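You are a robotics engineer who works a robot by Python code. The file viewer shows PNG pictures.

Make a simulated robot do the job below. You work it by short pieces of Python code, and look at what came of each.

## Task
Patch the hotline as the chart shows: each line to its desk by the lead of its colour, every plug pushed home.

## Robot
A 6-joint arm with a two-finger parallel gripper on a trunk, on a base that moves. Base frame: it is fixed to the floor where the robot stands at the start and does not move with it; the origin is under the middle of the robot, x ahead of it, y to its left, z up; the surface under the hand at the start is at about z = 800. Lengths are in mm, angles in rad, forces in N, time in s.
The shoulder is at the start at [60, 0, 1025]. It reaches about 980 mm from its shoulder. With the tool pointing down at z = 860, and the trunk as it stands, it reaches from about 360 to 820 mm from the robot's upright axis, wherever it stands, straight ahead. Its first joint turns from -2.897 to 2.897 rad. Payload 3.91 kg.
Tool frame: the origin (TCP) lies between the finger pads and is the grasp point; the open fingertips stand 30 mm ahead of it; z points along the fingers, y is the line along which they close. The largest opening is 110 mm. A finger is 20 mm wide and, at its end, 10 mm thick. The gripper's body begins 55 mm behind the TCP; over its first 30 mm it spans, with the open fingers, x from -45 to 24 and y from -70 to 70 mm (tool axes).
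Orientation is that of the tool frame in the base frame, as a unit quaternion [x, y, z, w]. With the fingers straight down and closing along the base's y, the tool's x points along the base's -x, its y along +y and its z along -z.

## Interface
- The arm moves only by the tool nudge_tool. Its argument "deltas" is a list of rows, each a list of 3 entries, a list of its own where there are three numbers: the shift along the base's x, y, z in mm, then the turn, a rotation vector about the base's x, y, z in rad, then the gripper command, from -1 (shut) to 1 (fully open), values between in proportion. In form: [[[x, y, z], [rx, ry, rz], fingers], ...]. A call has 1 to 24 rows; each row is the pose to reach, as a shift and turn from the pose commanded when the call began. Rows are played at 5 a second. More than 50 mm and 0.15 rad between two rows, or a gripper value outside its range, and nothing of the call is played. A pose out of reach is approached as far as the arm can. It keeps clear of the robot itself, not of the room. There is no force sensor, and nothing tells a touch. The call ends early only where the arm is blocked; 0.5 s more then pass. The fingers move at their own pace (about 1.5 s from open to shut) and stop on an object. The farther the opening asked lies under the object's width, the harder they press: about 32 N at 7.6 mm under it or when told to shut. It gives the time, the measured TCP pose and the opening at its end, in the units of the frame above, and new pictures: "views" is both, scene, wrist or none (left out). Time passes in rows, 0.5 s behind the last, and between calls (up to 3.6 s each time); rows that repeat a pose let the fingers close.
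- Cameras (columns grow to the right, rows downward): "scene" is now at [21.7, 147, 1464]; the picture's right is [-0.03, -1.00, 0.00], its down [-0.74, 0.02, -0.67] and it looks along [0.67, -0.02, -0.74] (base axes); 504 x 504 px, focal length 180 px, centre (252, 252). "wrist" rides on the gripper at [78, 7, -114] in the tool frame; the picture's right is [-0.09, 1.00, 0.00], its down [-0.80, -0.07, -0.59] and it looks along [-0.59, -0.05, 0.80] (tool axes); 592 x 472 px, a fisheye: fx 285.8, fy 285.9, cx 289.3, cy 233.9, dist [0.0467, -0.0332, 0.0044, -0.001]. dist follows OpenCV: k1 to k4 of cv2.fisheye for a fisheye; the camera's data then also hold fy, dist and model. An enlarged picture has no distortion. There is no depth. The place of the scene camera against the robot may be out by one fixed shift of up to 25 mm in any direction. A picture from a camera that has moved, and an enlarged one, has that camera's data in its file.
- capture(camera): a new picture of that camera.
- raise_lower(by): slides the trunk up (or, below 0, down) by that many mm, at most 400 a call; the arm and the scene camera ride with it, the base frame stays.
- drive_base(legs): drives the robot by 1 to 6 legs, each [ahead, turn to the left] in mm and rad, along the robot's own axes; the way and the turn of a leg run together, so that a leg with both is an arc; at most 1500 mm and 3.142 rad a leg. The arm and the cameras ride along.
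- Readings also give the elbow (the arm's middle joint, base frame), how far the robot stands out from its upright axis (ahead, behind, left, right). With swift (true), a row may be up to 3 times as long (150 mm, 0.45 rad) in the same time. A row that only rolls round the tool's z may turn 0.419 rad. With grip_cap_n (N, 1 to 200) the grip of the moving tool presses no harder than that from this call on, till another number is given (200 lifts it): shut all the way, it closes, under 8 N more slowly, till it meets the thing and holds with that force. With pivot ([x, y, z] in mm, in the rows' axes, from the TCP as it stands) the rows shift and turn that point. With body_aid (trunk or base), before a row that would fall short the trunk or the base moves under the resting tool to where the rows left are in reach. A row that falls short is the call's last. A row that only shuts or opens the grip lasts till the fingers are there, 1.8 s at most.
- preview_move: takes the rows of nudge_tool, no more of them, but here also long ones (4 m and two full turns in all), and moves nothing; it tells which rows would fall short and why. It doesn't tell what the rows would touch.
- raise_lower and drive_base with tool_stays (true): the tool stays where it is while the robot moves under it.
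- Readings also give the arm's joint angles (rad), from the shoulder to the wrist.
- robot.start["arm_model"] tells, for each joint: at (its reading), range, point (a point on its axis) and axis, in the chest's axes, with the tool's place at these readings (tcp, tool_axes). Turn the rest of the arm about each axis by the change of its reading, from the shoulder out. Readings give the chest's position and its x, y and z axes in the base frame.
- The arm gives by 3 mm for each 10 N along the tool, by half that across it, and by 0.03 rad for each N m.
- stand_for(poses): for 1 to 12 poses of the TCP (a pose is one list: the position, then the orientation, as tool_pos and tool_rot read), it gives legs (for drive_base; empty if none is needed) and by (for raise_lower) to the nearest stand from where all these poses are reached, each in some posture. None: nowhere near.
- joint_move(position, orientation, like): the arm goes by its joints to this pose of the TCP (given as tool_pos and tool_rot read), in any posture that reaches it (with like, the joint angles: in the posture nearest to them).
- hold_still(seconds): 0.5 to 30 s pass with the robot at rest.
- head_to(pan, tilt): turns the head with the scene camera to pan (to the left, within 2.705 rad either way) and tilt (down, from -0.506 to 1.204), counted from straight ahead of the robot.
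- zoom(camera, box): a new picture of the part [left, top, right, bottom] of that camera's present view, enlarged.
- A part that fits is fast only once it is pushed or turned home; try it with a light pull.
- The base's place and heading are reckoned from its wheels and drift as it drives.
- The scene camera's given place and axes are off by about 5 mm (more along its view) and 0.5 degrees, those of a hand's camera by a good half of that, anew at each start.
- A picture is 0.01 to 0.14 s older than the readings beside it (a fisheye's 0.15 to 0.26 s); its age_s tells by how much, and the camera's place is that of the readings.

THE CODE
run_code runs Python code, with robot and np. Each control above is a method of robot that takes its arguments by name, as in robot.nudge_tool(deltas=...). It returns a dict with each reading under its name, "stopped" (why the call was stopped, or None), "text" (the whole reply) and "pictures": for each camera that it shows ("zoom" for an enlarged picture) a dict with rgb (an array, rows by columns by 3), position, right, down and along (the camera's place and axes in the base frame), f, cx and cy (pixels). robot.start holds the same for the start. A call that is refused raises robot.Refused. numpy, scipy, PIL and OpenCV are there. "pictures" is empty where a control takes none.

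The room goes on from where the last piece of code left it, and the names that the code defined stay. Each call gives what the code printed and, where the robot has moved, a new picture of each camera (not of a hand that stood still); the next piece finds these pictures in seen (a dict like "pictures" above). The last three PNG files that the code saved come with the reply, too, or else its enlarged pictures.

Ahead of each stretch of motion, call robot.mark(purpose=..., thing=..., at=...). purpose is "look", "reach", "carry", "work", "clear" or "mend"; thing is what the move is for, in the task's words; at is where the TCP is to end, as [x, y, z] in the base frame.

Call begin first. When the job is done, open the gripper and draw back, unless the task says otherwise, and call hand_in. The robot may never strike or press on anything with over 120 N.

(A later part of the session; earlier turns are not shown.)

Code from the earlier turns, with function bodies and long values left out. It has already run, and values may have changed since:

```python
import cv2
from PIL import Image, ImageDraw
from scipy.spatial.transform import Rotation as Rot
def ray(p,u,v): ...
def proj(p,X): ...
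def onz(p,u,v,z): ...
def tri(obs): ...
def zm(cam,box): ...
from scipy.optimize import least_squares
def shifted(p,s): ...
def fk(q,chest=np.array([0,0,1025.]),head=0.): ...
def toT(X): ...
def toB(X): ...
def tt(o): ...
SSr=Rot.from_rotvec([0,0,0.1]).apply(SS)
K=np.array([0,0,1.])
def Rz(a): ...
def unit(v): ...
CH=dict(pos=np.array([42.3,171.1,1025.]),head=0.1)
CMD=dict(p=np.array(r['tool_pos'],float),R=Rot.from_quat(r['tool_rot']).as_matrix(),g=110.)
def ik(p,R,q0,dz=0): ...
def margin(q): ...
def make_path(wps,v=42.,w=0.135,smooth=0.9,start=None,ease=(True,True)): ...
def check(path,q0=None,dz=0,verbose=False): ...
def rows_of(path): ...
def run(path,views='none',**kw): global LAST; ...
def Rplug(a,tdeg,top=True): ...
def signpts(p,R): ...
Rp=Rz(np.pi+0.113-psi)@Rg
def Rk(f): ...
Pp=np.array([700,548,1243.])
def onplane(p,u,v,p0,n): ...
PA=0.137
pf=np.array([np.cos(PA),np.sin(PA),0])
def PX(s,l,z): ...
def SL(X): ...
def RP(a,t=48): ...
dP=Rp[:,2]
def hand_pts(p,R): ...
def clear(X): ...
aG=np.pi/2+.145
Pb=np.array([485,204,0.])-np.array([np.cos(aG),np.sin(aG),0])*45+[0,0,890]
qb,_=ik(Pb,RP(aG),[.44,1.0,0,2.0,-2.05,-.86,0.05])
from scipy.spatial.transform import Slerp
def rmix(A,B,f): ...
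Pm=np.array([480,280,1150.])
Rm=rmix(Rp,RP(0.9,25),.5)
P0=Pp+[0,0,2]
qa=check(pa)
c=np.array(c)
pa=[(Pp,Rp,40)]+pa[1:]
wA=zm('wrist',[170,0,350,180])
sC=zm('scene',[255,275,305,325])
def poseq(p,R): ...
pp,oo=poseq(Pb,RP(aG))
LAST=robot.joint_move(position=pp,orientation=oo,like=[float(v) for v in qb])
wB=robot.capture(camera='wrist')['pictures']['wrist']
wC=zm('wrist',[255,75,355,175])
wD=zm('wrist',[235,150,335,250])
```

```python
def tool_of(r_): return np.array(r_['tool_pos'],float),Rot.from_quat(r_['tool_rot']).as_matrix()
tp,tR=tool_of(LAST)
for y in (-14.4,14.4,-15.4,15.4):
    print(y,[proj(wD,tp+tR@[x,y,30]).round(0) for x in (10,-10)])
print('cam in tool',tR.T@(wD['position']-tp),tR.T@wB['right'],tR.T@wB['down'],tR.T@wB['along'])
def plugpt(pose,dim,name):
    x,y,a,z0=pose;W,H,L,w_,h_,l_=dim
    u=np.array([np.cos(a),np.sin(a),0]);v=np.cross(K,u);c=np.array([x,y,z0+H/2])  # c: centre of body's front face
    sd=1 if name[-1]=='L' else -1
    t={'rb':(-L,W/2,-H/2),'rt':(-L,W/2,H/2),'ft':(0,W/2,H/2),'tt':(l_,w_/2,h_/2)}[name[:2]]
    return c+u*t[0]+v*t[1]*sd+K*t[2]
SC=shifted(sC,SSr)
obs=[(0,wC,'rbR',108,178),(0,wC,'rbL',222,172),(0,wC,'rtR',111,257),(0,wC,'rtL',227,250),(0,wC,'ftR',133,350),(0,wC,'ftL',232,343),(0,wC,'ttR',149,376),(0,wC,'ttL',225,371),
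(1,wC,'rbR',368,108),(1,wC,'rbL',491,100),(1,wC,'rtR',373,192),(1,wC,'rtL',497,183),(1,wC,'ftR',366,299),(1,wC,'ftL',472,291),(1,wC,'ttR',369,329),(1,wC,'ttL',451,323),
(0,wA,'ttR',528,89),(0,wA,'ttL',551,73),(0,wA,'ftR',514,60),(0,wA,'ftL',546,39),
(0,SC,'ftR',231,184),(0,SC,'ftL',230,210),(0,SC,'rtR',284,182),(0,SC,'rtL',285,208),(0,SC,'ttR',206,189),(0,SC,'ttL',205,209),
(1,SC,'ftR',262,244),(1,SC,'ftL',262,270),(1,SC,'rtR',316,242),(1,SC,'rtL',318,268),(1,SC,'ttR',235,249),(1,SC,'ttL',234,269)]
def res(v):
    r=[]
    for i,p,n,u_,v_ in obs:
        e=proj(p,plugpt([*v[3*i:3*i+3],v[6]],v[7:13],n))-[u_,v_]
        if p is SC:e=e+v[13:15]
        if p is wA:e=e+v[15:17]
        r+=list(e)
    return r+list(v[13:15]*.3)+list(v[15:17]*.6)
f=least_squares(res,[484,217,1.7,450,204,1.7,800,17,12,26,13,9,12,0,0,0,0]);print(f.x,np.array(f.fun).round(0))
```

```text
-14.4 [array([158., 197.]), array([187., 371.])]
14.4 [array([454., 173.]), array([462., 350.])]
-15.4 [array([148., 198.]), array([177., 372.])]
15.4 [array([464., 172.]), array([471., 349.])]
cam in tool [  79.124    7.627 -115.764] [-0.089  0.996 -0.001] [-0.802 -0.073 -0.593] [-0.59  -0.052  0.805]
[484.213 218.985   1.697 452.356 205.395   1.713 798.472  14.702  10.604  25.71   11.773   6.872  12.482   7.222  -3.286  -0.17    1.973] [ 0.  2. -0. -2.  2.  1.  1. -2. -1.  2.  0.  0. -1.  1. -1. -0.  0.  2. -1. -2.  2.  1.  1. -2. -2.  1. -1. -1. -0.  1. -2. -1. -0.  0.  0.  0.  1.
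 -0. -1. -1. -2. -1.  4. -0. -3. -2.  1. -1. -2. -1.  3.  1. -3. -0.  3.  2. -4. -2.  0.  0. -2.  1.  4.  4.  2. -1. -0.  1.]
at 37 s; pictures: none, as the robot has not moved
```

```python
from scipy.ndimage import map_coordinates, gaussian_filter
from scipy.optimize import minimize
RC=np.c_[[-0.0885,0.996,0.],[-0.8015,-0.0715,-0.594],[-0.5915,-0.0525,0.8045]]
U_,_,V_=np.linalg.svd(RC);RC=U_@V_
C0=np.array([78.3,7,-114.3])+1.8*RC[:,1]
def axes(p): return np.c_[p['right'],p['down'],p['along']]
def rebase(p,w):
    q=dict(p);A=CMD['R']@RC@axes(w).T@axes(p)
    q['right'],q['down'],q['along']=A.T;q['position']=CMD['p']+CMD['R']@C0;return q
def wcap():
    w=robot.capture(camera='wrist')['pictures']['wrist'];return w,rebase(w,w)
def wzoom(X,half=50,w=None):
    if w is None: w=wcap()
    u,v=proj(w[1],X);u=int(np.clip(u,half,592-half));v=int(np.clip(v,half,472-half))
    return rebase(zm('wrist',[u-half,v-half,u+half,v+half]),w[0])
def projN(p,X):
    d=np.asarray(X,float)-p['position'];x,y,z=d@p['right'],d@p['down'],d@p['along']
    if p.get('model')=='fisheye':
        r=np.hypot(x,y);th=np.arctan2(r,z);k=p['dist'];td=th*(1+k[0]*th**2+k[1]*th**4+k[2]*th**6+k[3]*th**8)
        return np.stack([p['cx']+p['f']*td*x/r,p['cy']+p['fy']*td*y/r],-1)
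    return np.stack([p['cx']+p['f']*x/z,p['cy']+p['f']*y/z],-1)
PW,PH,PLn,TW,TH,TLn=15.0,11.0,26.,12.,7.5,12.3
def plug_edges(c,Rm,kind='table'):
    a,b,h=PW/2,PH/2,TH/2;t=TW/2
    E=[((-PLn,a,b-1),(-PLn,a,-b+1)),((-PLn,-a,b-1),(-PLn,-a,-b+1)),((-PLn+1,a,b-.4),(-1,a,b-.4)),((-PLn+1,-a,b-.4),(-1,-a,b-.4)),((-.3,a-1,b),(-.3,-a+1,b)),
       ((TLn,t,h),(TLn,-t,h)),((-PLn+.3,a-1,b-.2),(-PLn+.3,-a+1,b-.2))]
    if kind=='table': E+=[((7,t,h),(TLn,t,h)),((7,-t,h),(TLn,-t,h))]
    return np.array(E)@Rm.T+c
def grads(p,sig):
    lab=cv2.cvtColor(np.ascontiguousarray(p['rgb']),cv2.COLOR_RGB2LAB).astype(float)*[1,1.5,1.5]
    return [(gaussian_filter(lab[...,i],sig,order=(0,1)),gaussian_filter(lab[...,i],sig,order=(1,0))) for i in range(3)]
def escore(p,G,E,n=10,cap=8):
    uv=projN(p,E);d=uv[:,1]-uv[:,0];L=np.linalg.norm(d,axis=1);nr=np.c_[-d[:,1],d[:,0]]/L[:,None]
    S=uv[:,0,None]+d[:,None]*np.linspace(.05,.95,n)[None,:,None];co=[S[...,1].ravel(),S[...,0].ravel()]
    tot=0
    for gx,gy in G:
        tot=tot+(map_coordinates(gx,co,order=1).reshape(-1,n)*nr[:,:1]+map_coordinates(gy,co,order=1).reshape(-1,n)*nr[:,1:])**2
    m=np.sqrt(np.sqrt(tot));return (m.mean(1)*np.sqrt(L)).sum()/np.sqrt(L).sum()
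def show(p,Es,name='o.png',flip=True,sc=1.5,pts=()):
    H_,W_=p['rgb'].shape[:2];im=Image.fromarray(p['rgb']).resize((int(W_*sc),int(H_*sc)),Image.LANCZOS);d=ImageDraw.Draw(im)
    for E,col in Es:
        for e in (projN(p,E)+.5)*sc-.5: d.line([tuple(e[0]),tuple(e[1])],fill=col,width=1)
    for X in pts:
        u,v=(projN(p,X)+.5)*sc-.5;d.ellipse([u-3,v-3,u+3,v+3],outline='cyan')
    if flip: im=im.rotate(180)
    if name: im.save(name)
    return im
ZT=800.
def fit_table_plug(ps,c0,a0,rng=5,arng=.12):
    def sc(v,Gs): 
        E=plug_edges(np.array([v[0],v[1],ZT+PH/2]),Rz(v[2]));return sum(escore(p,G,E) for p,G in zip(ps,Gs))
    Gs=[grads(p,4) for p in ps];u=np.array([np.cos(a0),np.sin(a0)]);v_=np.array([-u[1],u[0]])
    cand=[(sc([*(c0[:2]+u*i+v_*j),a0+k],Gs),[*(c0[:2]+u*i+v_*j),a0+k]) for i in np.arange(-rng,rng+.1,1.25) for j in np.arange(-rng,rng+.1,.8) for k in np.arange(-arng,arng+.01,.06)]
    x=np.array(max(cand)[1]);Gs=[grads(p,1.8) for p in ps]
    f=minimize(lambda d:-sc(x+d*[1,1,.05],Gs),np.zeros(3),method='Nelder-Mead',options=dict(initial_simplex=np.r_[np.zeros((1,3)),np.eye(3)*.5],xatol=.02,fatol=1e-4))
    x=x+f.x*[1,1,.05];return np.array([x[0],x[1],ZT+PH/2]),x[2],-f.fun
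z=wzoom([484,210,805],45)
c,a,s_=fit_table_plug([z],np.array([484.2,219]),1.70);print(c,a,s_)
show(z,[(plug_edges(c,Rz(a)),'red')])
```

```text
[484.547 220.409 805.5  ] 1.7062875161053261 2.665647928348946
at 37 s; pictures: o.png
```

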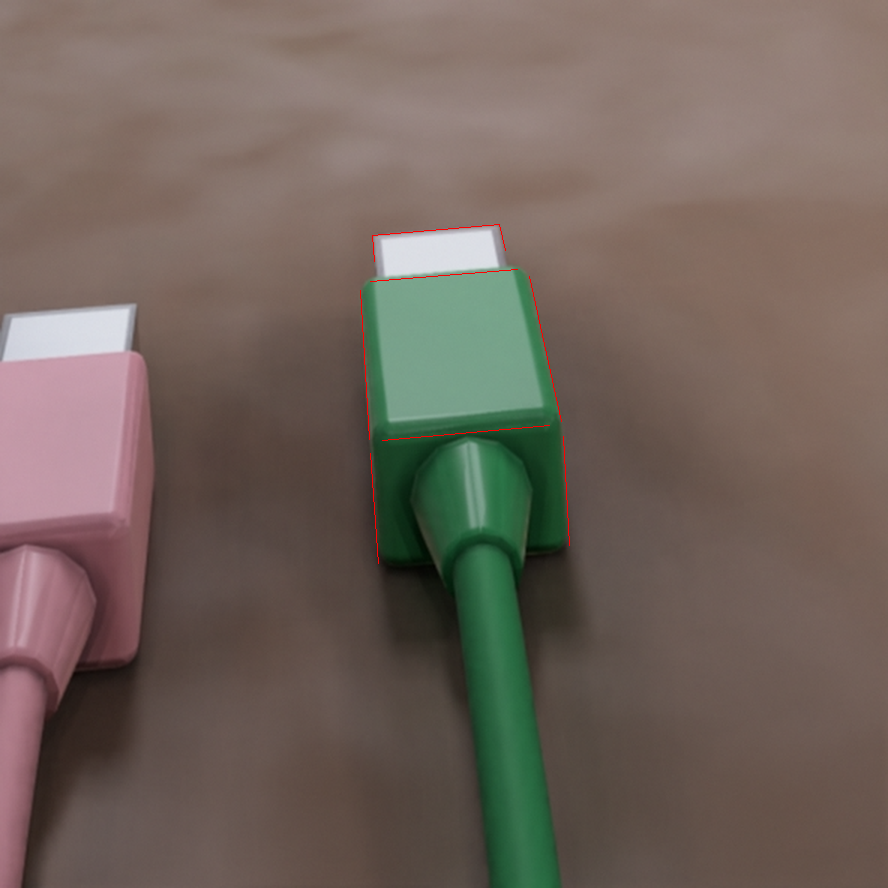

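```python
GU=34.;GZ=828.6
def uv_(a): return np.array([np.cos(a),np.sin(a),0])
def grasp_pose(c,a): 
    p=c-GU*uv_(a);p[2]=GZ;return p,RP(a)
pg,Rg_=grasp_pose(c,a);print(pg)
robot.mark(purpose='reach',thing='green lead',at=[float(v) for v in pg])
run(make_path([(pg+[0,0,25]-3*uv_(a),Rg_,27,.55),(pg,Rg_,27,.3)],smooth=.7))
z=wzoom(c-12*uv_(a),50)
tips=[CMD['p']+CMD['R']@[x,y,30] for x in (10,-10) for y in (-14.5,14.5)]
show(z,[(plug_edges(c,Rz(a)),'red')],pts=tips)
```

```text
[489.14  186.721 828.6  ]
t 38.2 pos [490.3, 187.0, 828.7] err [1.2 0.3 0.1] [ 0.001  0.002 -0.003] w 27.6 q [0.435, 1.101, 0.0, 1.984, -2.086, -0.867, 0.07]
at 38 s; pictures: scene, wrist, o.png
```

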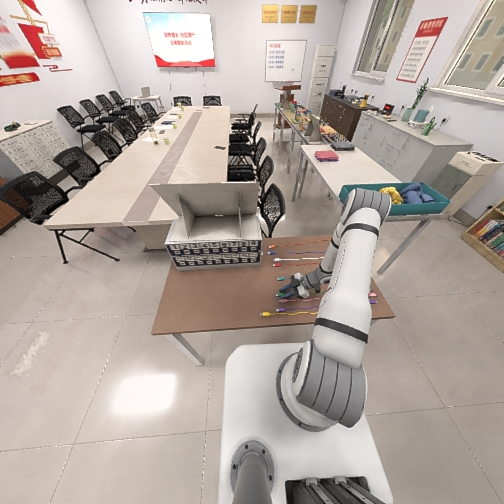

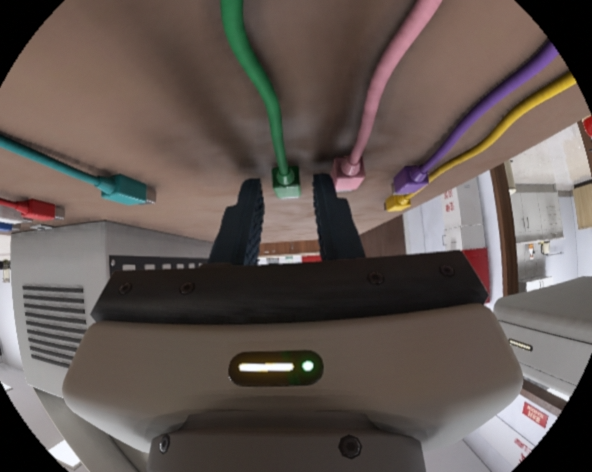

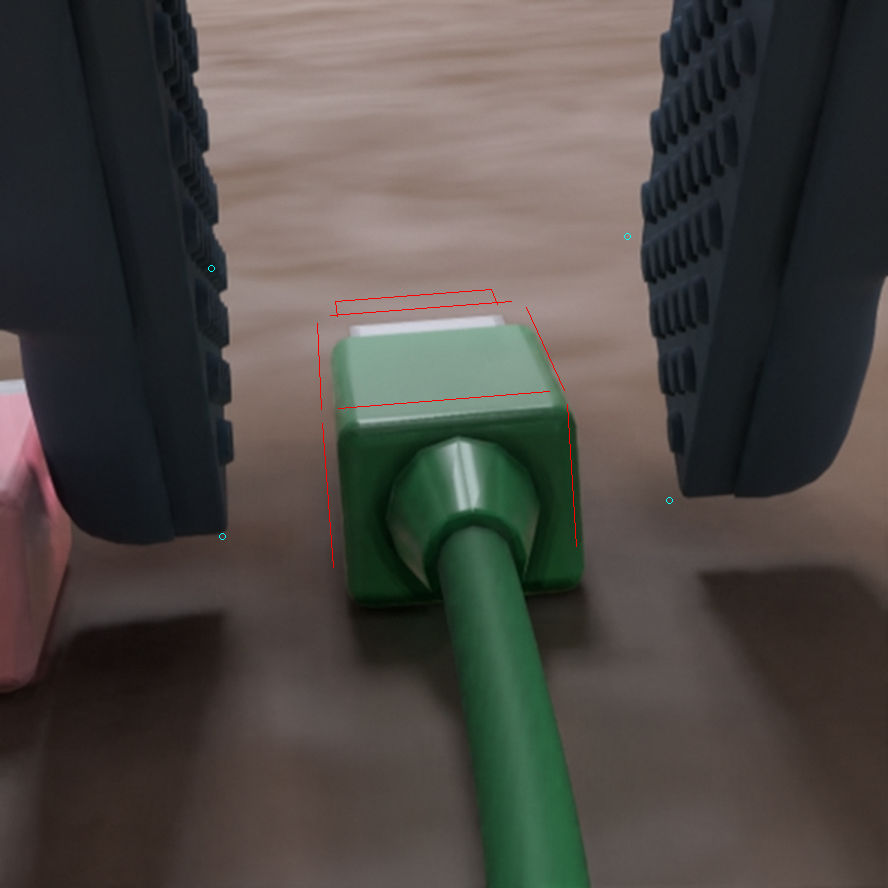

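```python
C0=C0+0.55*RC[:,0]
z2=dict(z);z2['position']=CMD['p']+CMD['R']@C0
sv=dict(CMD);CMD.update(p=Pb.copy(),R=RP(aG));z1=rebase(wC,wB);CMD.update(sv)
G1,G2=grads(z1,2),grads(z2,2)
def sc(v):
    E=plug_edges(np.array([v[0],v[1],v[3]+PH/2]),Rz(v[2]));return escore(z1,G1,E)+escore(z2,G2,E[:7])
best=max((sc([c[0]+dx,c[1]+dy,a,800+dz]),[c[0]+dx,c[1]+dy,a,800+dz]) for dx in np.arange(-2,2.1,.4) for dy in np.arange(-3,8,.7) for dz in np.arange(-5,1,.3))
x=np.array(best[1]);f=minimize(lambda d:-sc(x+d*[1,1,.05,1]),np.zeros(4),method='Nelder-Mead',options=dict(initial_simplex=np.r_[np.zeros((1,4)),np.eye(4)*.4]))
x=x+f.x*[1,1,.05,1];print(x,f.fun)
E=plug_edges(np.array([x[0],x[1],x[3]+PH/2]),Rz(x[2]))
A_=show(z1,[(E,'red')],None,sc=1.2);B_=show(z2,[(E,'red')],None,sc=1.2)
def side(ims,name='o.png'):
    im=Image.new('RGB',(sum(i.width for i in ims),max(i.height for i in ims)));x0=0
    for i in ims: im.paste(i,(x0,0));x0+=i.width
    im.save(name)
side([A_,B_])
```

```text
[483.389 227.417   1.725 796.56 ] -4.95251740504235
at 38 s; pictures: o.png
```

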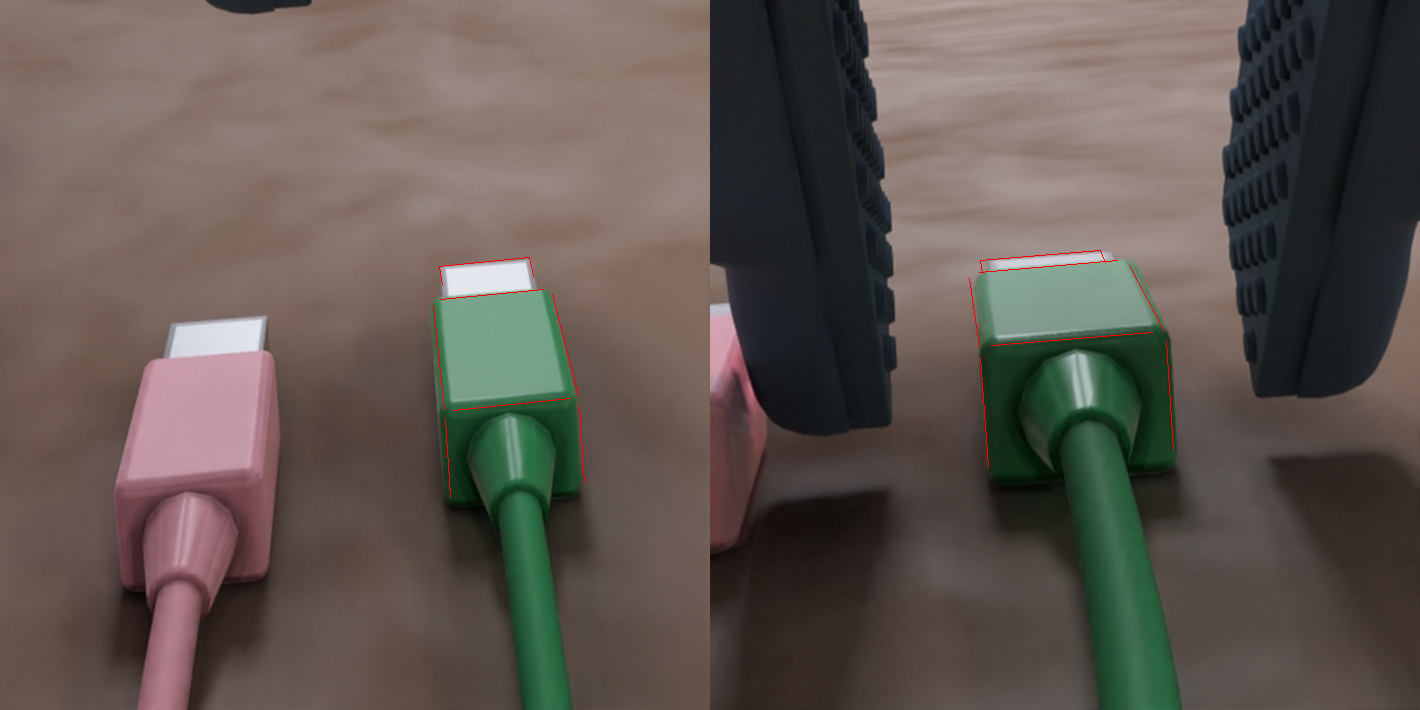

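```python
sD=shifted(zm('scene',[268,280,298,310]),SSr)
def finger_edges(p,R,g):
    E=[]
    for s in (1,-1):
        for y in (g/2,g/2+10):
            E+=[((10,s*y,30),(-10,s*y,30)),((10,s*y,30),(10,s*y,0)),((-10,s*y,30),(-10,s*y,0))]
    return np.array(E)@R.T+p
E=plug_edges(np.array([484.5,220.4,805.5]),Rz(1.706));E2=plug_edges(np.array([483.4,227.4,802]),Rz(1.725))
side([show(sD,[],None,False,1.5),show(sD,[(finger_edges(CMD['p'],CMD['R'],27.6),'cyan'),(E,'red'),(E2,'yellow')],None,False,1.5)])
```

```text
at 38 s; pictures: o.png
```

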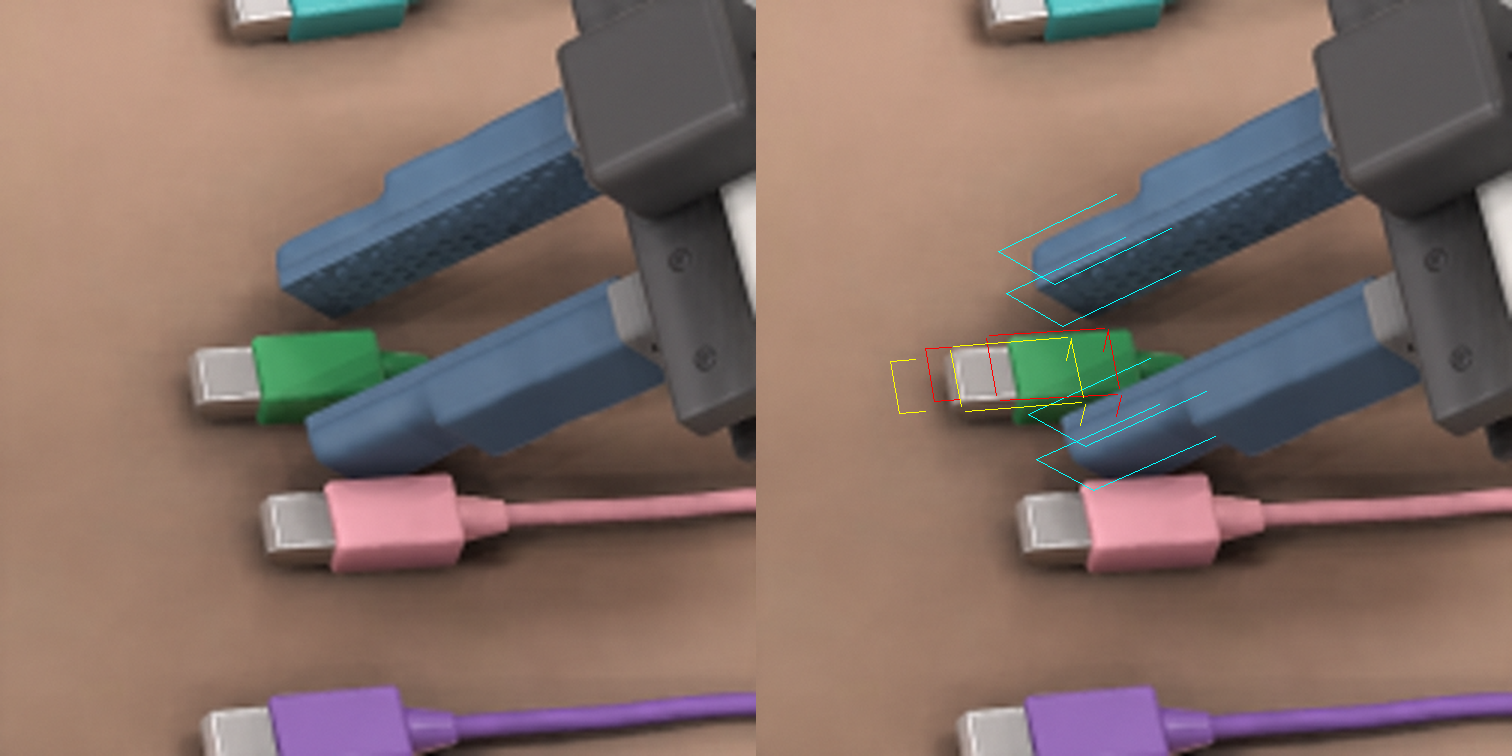

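```python
C0=C0-3.5*RC[:,2]+0.65*RC[:,1]
z2['position']=CMD['p']+CMD['R']@C0;z1['position']=Pb+RP(aG)@C0
def sc(v):
    return escore(z1,G1,plug_edges(np.array([v[0]+v[4],v[1],v[3]+PH/2]),Rz(v[2])))+escore(z2,G2,plug_edges(np.array([v[0],v[1],v[3]+PH/2]),Rz(v[2]))[:7])
x=np.array([484.2,223.5,1.706,797.5,0.3]);f=minimize(lambda d:-sc(x+d*[1,1,.05,1,1]),np.zeros(5),method='Nelder-Mead',options=dict(initial_simplex=np.r_[np.zeros((1,5)),np.eye(5)*.4]))
x=x+f.x*[1,1,.05,1,1];print(x,f.fun)
ZT=797.4;GZ=826.0
c=np.array([484.2,222.5,ZT+PH/2]);a=1.706
pg,Rg_=grasp_pose(c,a);print(pg)
run([(pg+[0,0,.8],Rg_,25),(pg,Rg_,21),(pg,Rg_,0)])
z=wzoom(c-12*uv_(a),40)
show(z,[(plug_edges(c,Rz(a)),'red')])
```

```text
[484.361 223.531   1.71  797.735  -0.618] -5.4265671260958
[488.783 188.81  826.   ]
t 39.4 pos [489.2, 187.2, 827.5] err [ 0.4 -1.6  1.5] [ 0.004 -0.001 -0.001] w 13.8 q [0.433, 1.103, 0.0, 1.988, -2.077, -0.864, 0.058]
at 39 s; pictures: scene, wrist, o.png
```

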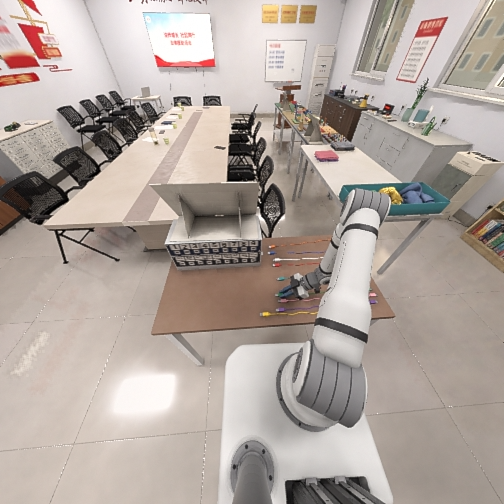

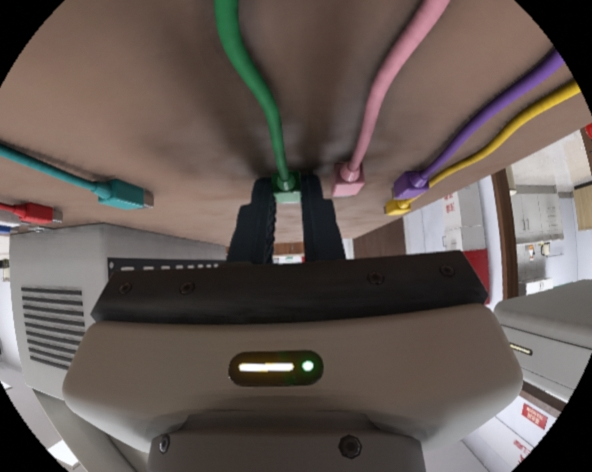

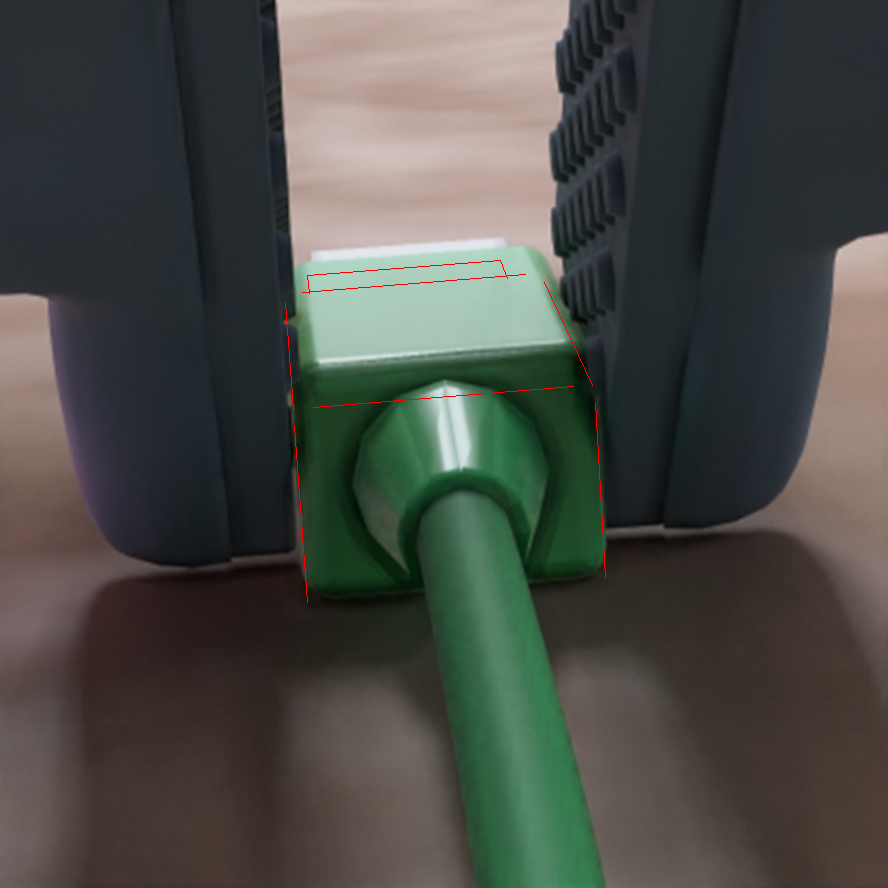

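```python
Rrel=RP(0).T   # plug axes in tool frame, nominal
def fit_held(z,init=(GU,0,-23.0,0,0),free_pitch=False):
    G=grads(z,2);Rn=CMD['R']@Rrel
    def pose(v): return CMD['p']+Rn@np.array(v[:3]),Rn@Rot.from_rotvec([0,v[3],v[4]]).as_matrix()
    def sc(v,G=G):
        E=plug_edges(*pose(v),kind='held');return escore(z,G,E)
    Gc=grads(z,4)
    x=np.array(max((sc([init[0]+du,dy,init[2]+dz,0,0],Gc),[init[0]+du,dy,init[2]+dz,0,0]) for du in (-3,0,3) for dy in np.arange(-1,1.1,.5) for dz in np.arange(-3.5,3.6,.35))[1])
    s=np.array([2,.5,.5,.03,.03])
    f=minimize(lambda d:-sc(x+d*s)+0.004*((x+d*s)[0]-init[0])**2*.25+(0 if free_pitch else 10*(d[3]*s[3])**2)+10*(d[4]*s[4])**2,np.zeros(5),method='Nelder-Mead',options=dict(initial_simplex=np.r_[np.zeros((1,5)),np.eye(5)*.6],xatol=.01,fatol=1e-5,maxfev=1500))
    x=x+f.x*s;return x,pose(x),sc(x)
r_=robot.capture(camera='wrist');print(r_['text'],r_.keys())
z=wzoom(c-12*uv_(a),40)
x,(hc,hR),s_=fit_held(z);print(x,s_)
sE=shifted(zm('scene',[268,280,298,310]),SSr)
side([show(z,[(plug_edges(hc,hR,'held'),'red')],None,sc=1.3),show(sE,[(finger_edges(CMD['p'],CMD['R'],14),'cyan'),(plug_edges(hc,hR),'red')],None,False,1.5)])
```

```text
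taken dict_keys(['stopped', 'text', 'taken', 'pictures'])
[ 39.631  -0.556 -22.702   0.013  -0.   ] 2.7475411015636424
at 39 s; pictures: o.png
```

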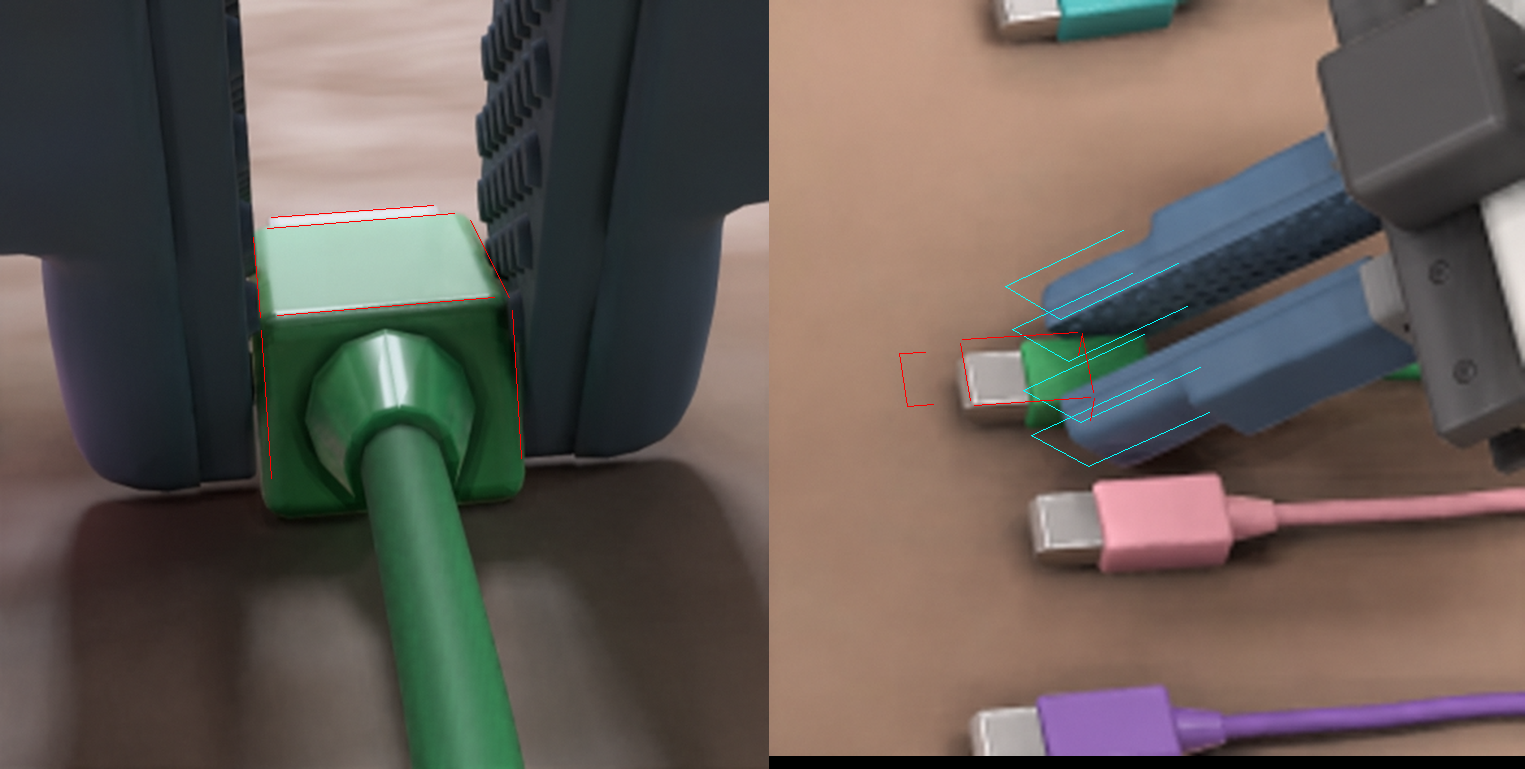

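```python
PITCH=47.2;ZB=856.;ZTOP=946.
def sock(col,row): return PX(0,(5-col)*PITCH,ZB if row=='b' else ZTOP)
held=np.array([35.5,-.5,-22.2])
def stand(col,row,d,h=None):
    h=held if h is None else h
    return sock(col,row)-Rz(PA)@(h+[TLn+d,0,0])
ps=stand(7,'b',25);print(ps,SL(ps),SL(CMD['p']))
pa=make_path([(CMD['p']+[0,6,38],CMD['R'],0,.6),(PX(175,-190,892),RP(PA+.85),0),(ps-pf*38+[0,0,4],RP(PA+.05),0),(ps,RP(PA),0,.55)])
check(pa)
robot.mark(purpose='carry',thing='green lead',at=[float(v) for v in ps])
run(pa)
z=wzoom(sock(7,'b'),70);show(z,[],sc=1.6,pts=[sock(c_,'b') for c_ in (6,7,8)])
```

```text
[573.106 432.837 878.2  ] [ 72.8 -93.9 878.2] [ 189.66  -324.124  826.   ]
rows 17 min margin 0.12 maxstep 0.25 err 0.0000 min|q6| 0.81 end [-0.53  0.96  0.    2.16  0.51 -0.81 -0.02]
t 43.3 pos [573.6, 432.3, 877.0] err [ 0.5 -0.5 -1.2] [ 0.004 -0.002 -0.004] w 13.8 q [-0.532, 0.962, 0.0, 2.155, 0.508, -0.817, -0.012]
at 43 s; pictures: scene, wrist, o.png
```

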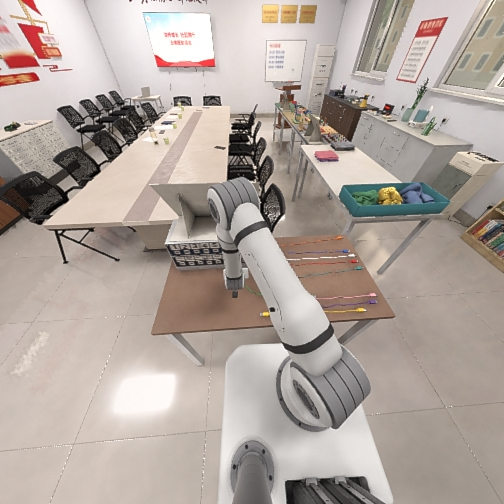

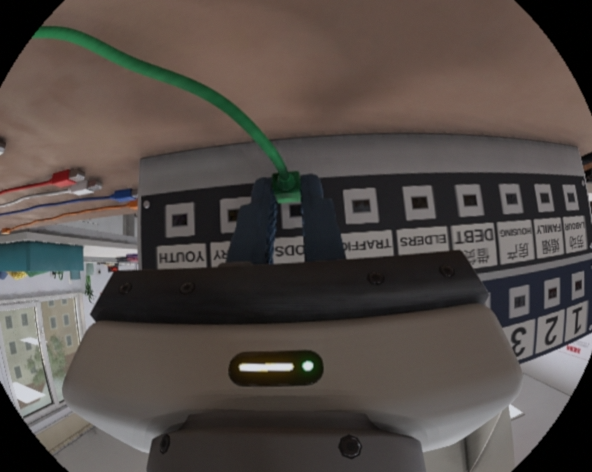

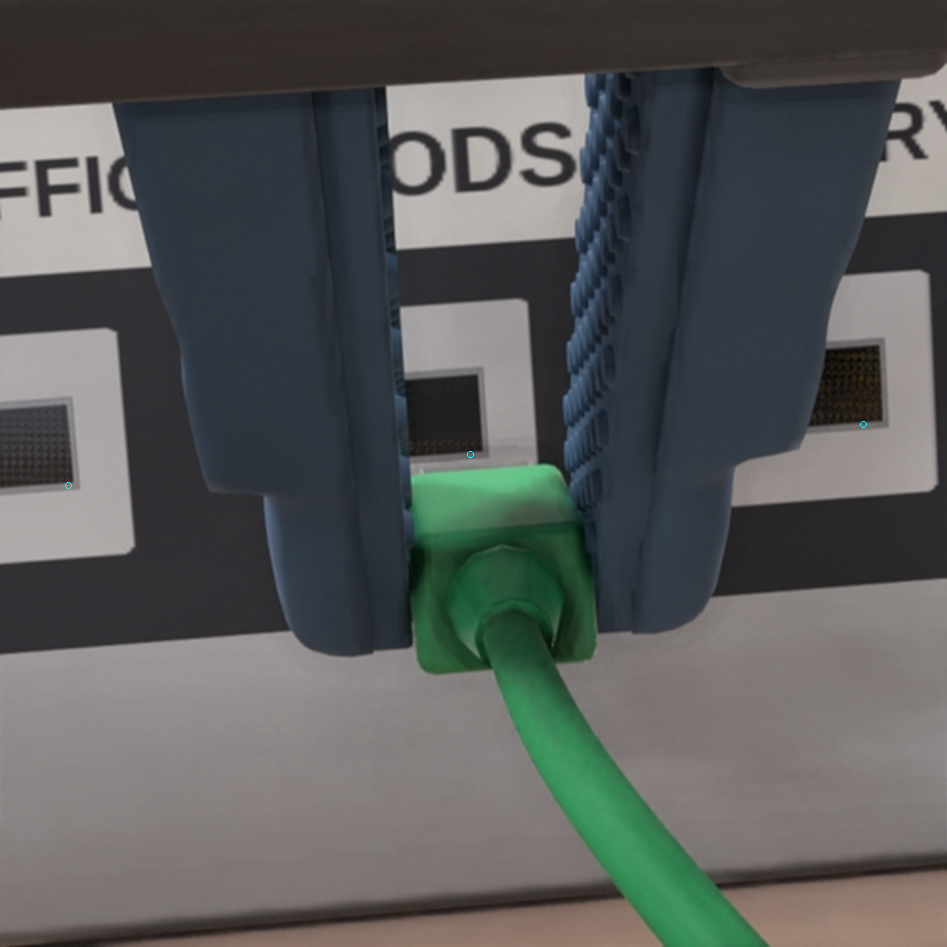

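```python
BW,BH,HW,HH=26.,26.,13.6,9.2
ROW=90.
def rect(w_,h_): 
    a,b=w_/2,h_/2;return [((0,a,b-1),(0,a,-b+1)),((0,-a,b-1),(0,-a,-b+1)),((0,a-1,b),(0,-a+1,b)),((0,a-1,-b),(0,-a+1,-b))]
def sock_edges(T,col,row,dims=None):
    d=dims or (BW,BH,HW,HH);o,Rm=T
    return (np.array(rect(d[0],d[1])+rect(d[2],d[3]))+[0,(5-col)*PITCH,0 if row=='b' else ROW])@Rm.T+o
def panelT(v,base): return base[0]+base[1]@v[:3],base[1]@Rot.from_rotvec(v[3:6]).as_matrix()
T0=(PX(0,5.4,860),Rz(PA))
wc=wcap()
zs={k:wzoom(sock_edges(T0,*k).mean((0,1)),28,wc) for k in [(9,'b'),(6,'b'),(5,'b'),(4,'b'),(2,'b'),(3,'t')]}
side([show(p,[(sock_edges(T0,*k),'red')],None,sc=.5) for k,p in zs.items()])
side([show(zs[k],[],None,sc=1.2) for k in [(9,'b'),(6,'b')]],'o2.png')
```

```text
at 43 s; pictures: o.png, o2.png
```

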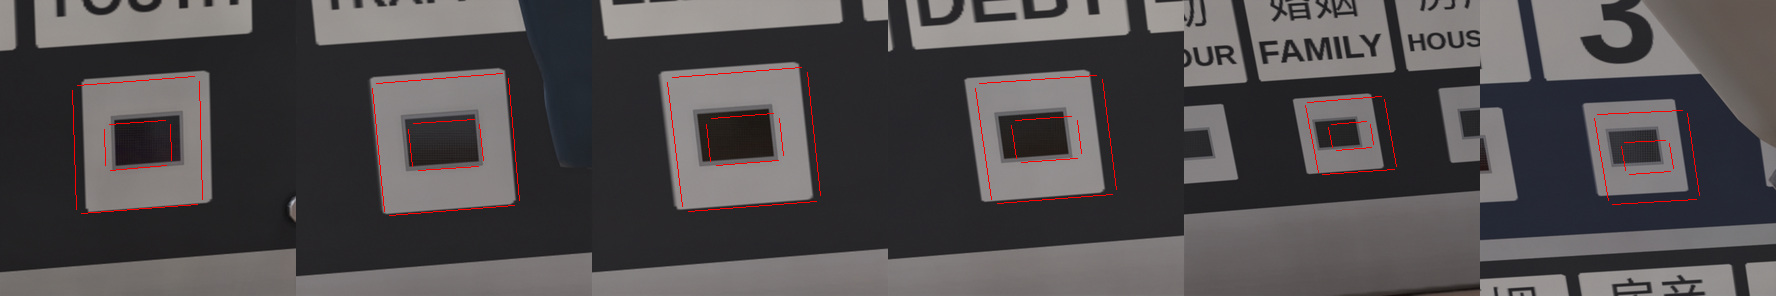

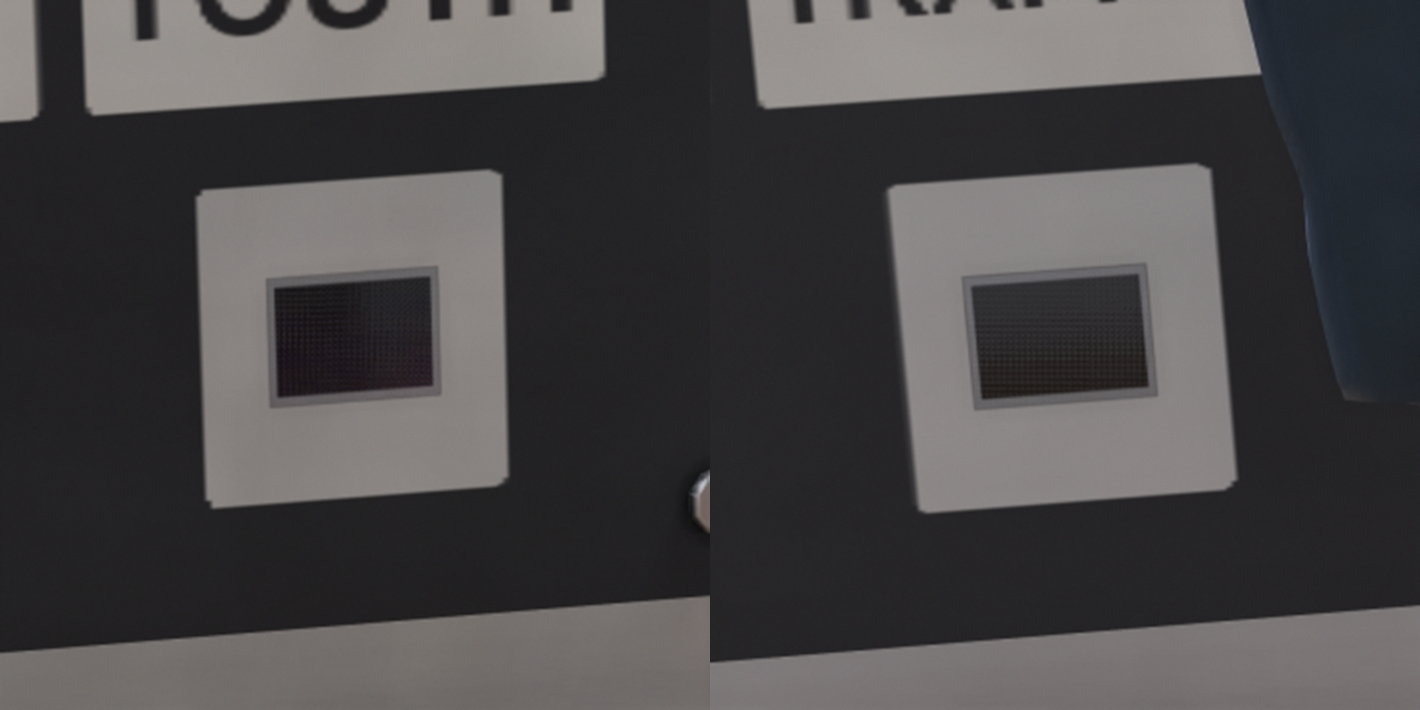

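```python
from scipy import ndimage as ndi
HW,HH=13.2,9.2
def sock_c(T,col,row): return T[0]+T[1]@[0,(5-col)*PITCH,0 if row=='b' else ROW]
def hole_in(p,T,k):
    X=sock_c(T,*k);cs=projN(p,np.array([X+T[1]@[0,a*HW/2,b*HH/2] for a,b in ((1,1),(1,-1),(-1,-1),(-1,1))]))
    A=cv2.contourArea(cs.astype(np.float32));c0=cs.mean(0);sz=np.sqrt(A)
    g=gaussian_filter(p['rgb'].astype(float).mean(2),1.5)
    yy,xx=np.mgrid[:g.shape[0],:g.shape[1]];near=np.hypot(xx-c0[0],yy-c0[1])<1.3*sz
    if near.sum()<50: return None
    hi=np.percentile(g[near],75);best=None
    for fr in (.6,.72,.82):
        lab,n=ndi.label(g<hi*fr)
        for i in range(1,n+1):
            m=lab==i;ar=m.sum()
            if not .7*A<ar<1.45*A: continue
            m=ndi.binary_fill_holes(m);ar=m.sum();cy,cx=ndi.center_of_mass(m)
            if np.hypot(cx-c0[0],cy-c0[1])>1.1*sz: continue
            poly=np.zeros(g.shape,np.uint8);cv2.fillConvexPoly(poly,np.round((cs-c0)*np.sqrt(ar/A)+[cx,cy]).astype(np.int32),1)
            iou=(m&(poly>0)).sum()/(m|(poly>0)).sum()
            if iou>.9 and (best is None or iou>best[3]): best=(cx,cy,ar/A,iou)
        if best: return best
    return None
def see_panel(T,keys,wc=None,free='full',verbose=True):
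    wc=wc or wcap();ob=[]
    for k in keys:
        X=sock_c(T,*k);u,v=proj(wc[1],X)
        if not(15<u<577 and 15<v<457): continue
        p=wzoom(X,30,wc);h=hole_in(p,T,k)
        if h: ob.append((k,p,h))
    pri=np.array([.01,.01,.01,1.5,4.,.5]) if free=='full' else np.array([.01,.01,.01,20,20,20.])
    def res(v):
        Tn=panelT(v,T);r=[]
        for k,p,h in ob:
            X=sock_c(Tn,*k);r+=list((proj(p,X)-h[:2])*np.linalg.norm(X-p['position'])/p['f'])
        return np.r_[r,v*pri]
    f=least_squares(res,np.zeros(6));Tn=panelT(f.x,T)
    if verbose: print('holes',[(k,round(h[2],2)) for k,p,h in ob],'d',f.x.round(3),'rms',np.sqrt(np.mean(f.fun[:-6]**2)).round(2))
    return Tn,ob,f
keys=[(c_,'b') for c_ in range(1,10)]+[(c_,'t') for c_ in (1,2,3)]
T1,ob,f=see_panel(T0,keys,wc);print(f.fun.round(2))
T1,ob,f=see_panel(T1,keys,wc);print(f.fun.round(2));print(T1[0],Rot.from_matrix(T1[1]).as_rotvec(),SL(sock_c(T1,7,'b')))
z=wzoom(sock_c(T1,7,'b')-[0,0,6],40,wc)
x,(hc,hR),s_=fit_held(z,init=(35.5,-.5,-22.2));print(x,s_)
show(z,[(sock_edges(T1,7,'b'),'yellow'),(plug_edges(hc,hR,'held'),'red')],sc=1.6)
```

```text
holes [((1, 'b'), np.float64(1.05)), ((2, 'b'), np.float64(1.06)), ((3, 'b'), np.float64(1.05)), ((4, 'b'), np.float64(1.06)), ((5, 'b'), np.float64(1.06)), ((6, 'b'), np.float64(1.04)), ((9, 'b'), np.float64(1.05)), ((1, 't'), np.float64(1.07)), ((2, 't'), np.float64(1.07)), ((3, 't'), np.float64(1.03))] d [-4.145 -0.308  1.716  0.002  0.002 -0.   ] rms 0.17
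[ 0.12  0.39  0.05  0.25 -0.04  0.13 -0.06  0.05 -0.05  0.05 -0.06  0.06 -0.22 -0.05  0.09 -0.29  0.01 -0.2  -0.01 -0.36 -0.04 -0.    0.02  0.
  0.01 -0.  ]
holes [((1, 'b'), np.float64(1.01)), ((2, 'b'), np.float64(1.02)), ((3, 'b'), np.float64(1.01)), ((4, 'b'), np.float64(1.02)), ((5, 'b'), np.float64(1.02)), ((6, 'b'), np.float64(1.0)), ((9, 'b'), np.float64(1.01)), ((2, 't'), np.float64(1.02)), ((3, 't'), np.float64(0.99))] d [ 0.031  0.014 -0.009 -0.    -0.     0.   ] rms 0.15
[ 0.13  0.27 -0.03  0.12 -0.02  0.09 -0.03  0.07 -0.05  0.04 -0.06  0.07 -0.17  0.    0.08 -0.24  0.03 -0.42  0.    0.   -0.   -0.   -0.    0.  ]
[627.626 540.297 861.707] [0.001 0.003 0.137] [  4.112 -89.294 861.567]
[ 39.959  -0.566 -22.52    0.01    0.003] 2.3311567096234738
at 43 s; pictures: o.png
```

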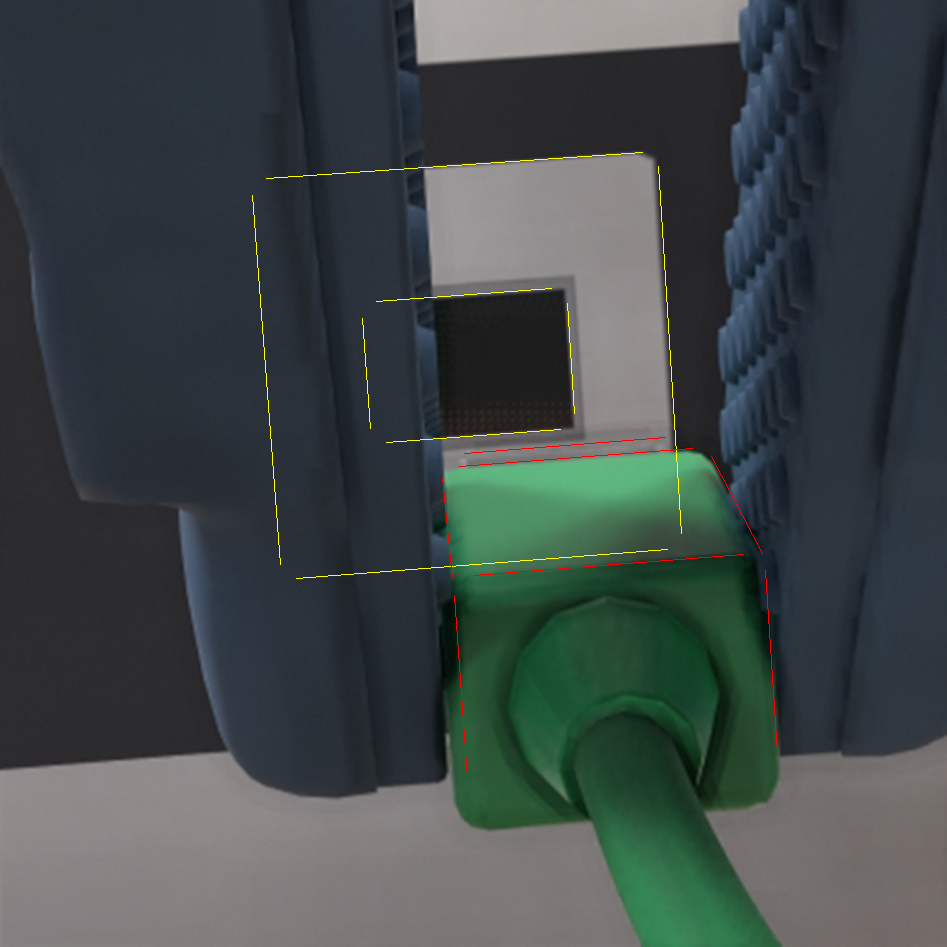

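```python
PH=11.4;TH=8.0
def held_edges(c,Rm):
    a,b,h=PW/2,PH/2,TH/2;t=TW/2
    E=[((-PLn+.6,a,b-2),(-PLn+.6,a,-b+1)),((-PLn+.6,-a,b-2),(-PLn+.6,-a,-b+1)),((-.8,a-1.5,b),(-.8,-a+1.5,b)),
       ((-PLn+.8,a-1,-b),(-PLn+.8,3,-b)),((-PLn+.8,-a+1,-b),(-PLn+.8,-3,-b)),((-PLn+4,a,b-.5),(-1.5,a,b-.5)),((-PLn+4,-a,b-.5),(-1.5,-a,b-.5))]
    return np.array(E)@Rm.T+c
def tip_edges(c,Rm):
    h=TH/2;t=TW/2
    return np.array([((TLn,t,h),(TLn,-t,h)),((TLn,t,h),(TLn,t,-h)),((TLn,-t,h),(TLn,-t,-h)),((TLn,t,-h),(TLn,-t,-h))])@Rm.T+c
def fit_held(z,u=35.5,z0=-22.):
    G=grads(z,2);Gc=grads(z,3.5);Rn=CMD['R']@Rrel
    def pose(v): return CMD['p']+Rn@np.array([u,v[0],v[1]]),Rn@Rot.from_rotvec([0,v[2],v[3]]).as_matrix()
    def sc(v,G=G): return escore(z,G,held_edges(*pose(v)))
    x=np.array(max((sc([dy,z0+dz,pt,0],Gc)-3*abs(pt),[dy,z0+dz,pt,0]) for pt in (-.06,-.03,-.015,0,.015,.03,.06) for dy in np.arange(-.9,1,.3) for dz in np.arange(-3.5,3.6,.25))[1])
    s=np.array([.3,.3,.015,.015])
    f=minimize(lambda d:-sc(x+d*s)+30*(d[3]*s[3])**2,np.zeros(4),method='Nelder-Mead',options=dict(initial_simplex=np.r_[np.zeros((1,4)),np.eye(4)*.6],xatol=.01,fatol=1e-5,maxfev=1000))
    x=x+f.x*s;return x,pose(x),sc(x)
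x,(hc,hR),s_=fit_held(z);print(x,s_)
show(z,[(sock_edges(T1,7,'b'),'yellow'),(held_edges(hc,hR),'red'),(tip_edges(hc,hR),'cyan')],sc=1.6)
print('tip->hole',T1[1].T@(sock_c(T1,7,'b')-(hc+hR[:,0]*TLn)))
```

```text
[ -0.773 -21.716  -0.034  -0.017] 2.715895716262078
tip->hole [20.885  5.599  4.705]
at 43 s; pictures: o.png
```

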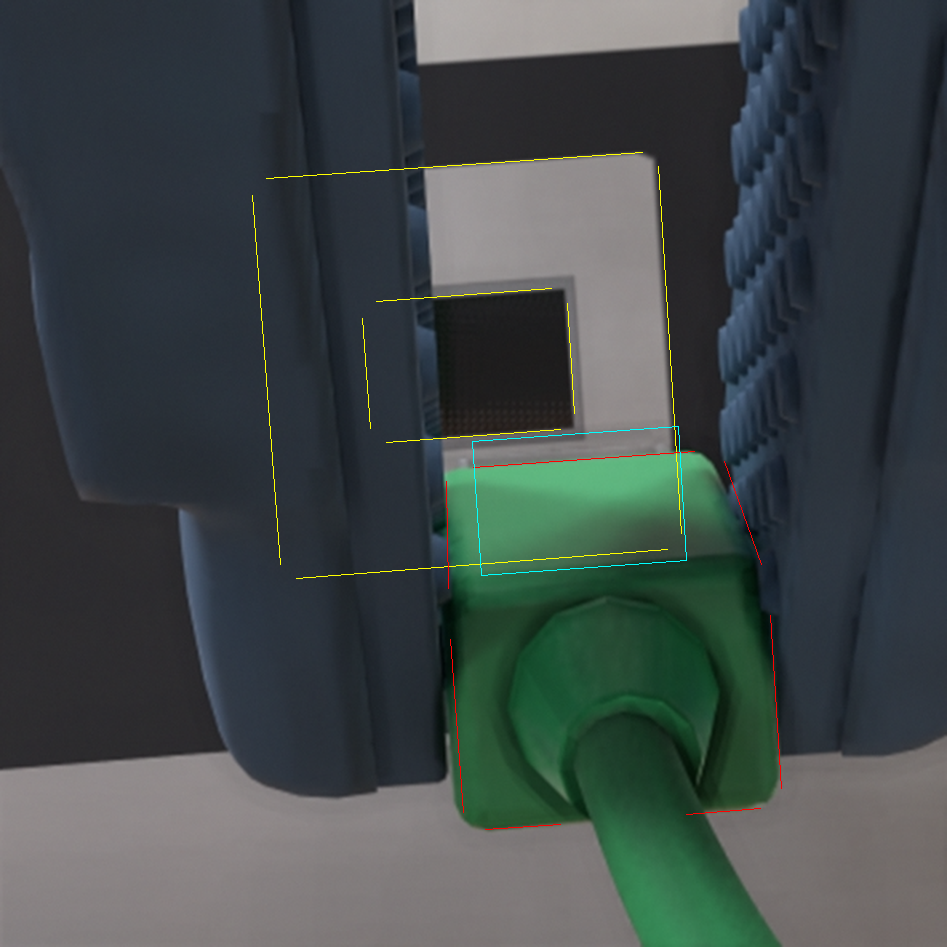

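```python
TP=T1
tipH=np.array([47.8,-.35,-22.0])
def pose_for(T,col,row,d,tip): return sock_c(T,col,row)-Rz(PA)@(tip+[d,0,0])
p1=pose_for(TP,7,'b',4,tipH);print(p1-CMD['p'])
robot.mark(purpose='work',thing='green plug into GOODS',at=[float(v) for v in pose_for(TP,7,'b',-TLn,tipH)])
p0=CMD['p'].copy();dl=p1-p0;ax=pf*(dl@pf);lat=dl-ax
run([(p0+lat*.6+ax*.3,RP(PA),0),(p0+lat+ax*.7,RP(PA),0),(p1,RP(PA),0)])
wc=wcap();T2,ob,f=see_panel(TP,keys,wc)
z=wzoom(sock_c(T2,7,'b'),30,wc)
tipc=CMD['p']+Rz(PA)@tipH
print('tip->hole',T2[1].T@(sock_c(T2,7,'b')-tipc))
show(z,[(sock_edges(T2,7,'b'),'yellow'),(tip_edges(tipc-pf*TLn,Rz(PA)),'cyan')],sc=1.6)
```

```text
[16.052  7.216  5.367]
t 44.2 pos [589.1, 440.0, 883.8] err [-0.1 -0.1  0.2] [ 0.004 -0.002 -0.004] w 13.8 q [-0.524, 0.953, 0.0, 2.112, 0.522, -0.773, -0.045]
holes [((2, 'b'), np.float64(1.0)), ((3, 'b'), np.float64(0.99)), ((4, 'b'), np.float64(1.0)), ((5, 'b'), np.float64(1.0)), ((6, 'b'), np.float64(1.0)), ((8, 'b'), np.float64(1.01)), ((9, 'b'), np.float64(0.99)), ((2, 't'), np.float64(1.01)), ((3, 't'), np.float64(0.97))] d [ 1.129 -0.432 -0.654  0.001 -0.     0.001] rms 0.13
tip->hole [ 5.188 -0.436 -0.697]
at 44 s; pictures: scene, wrist, o.png
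```

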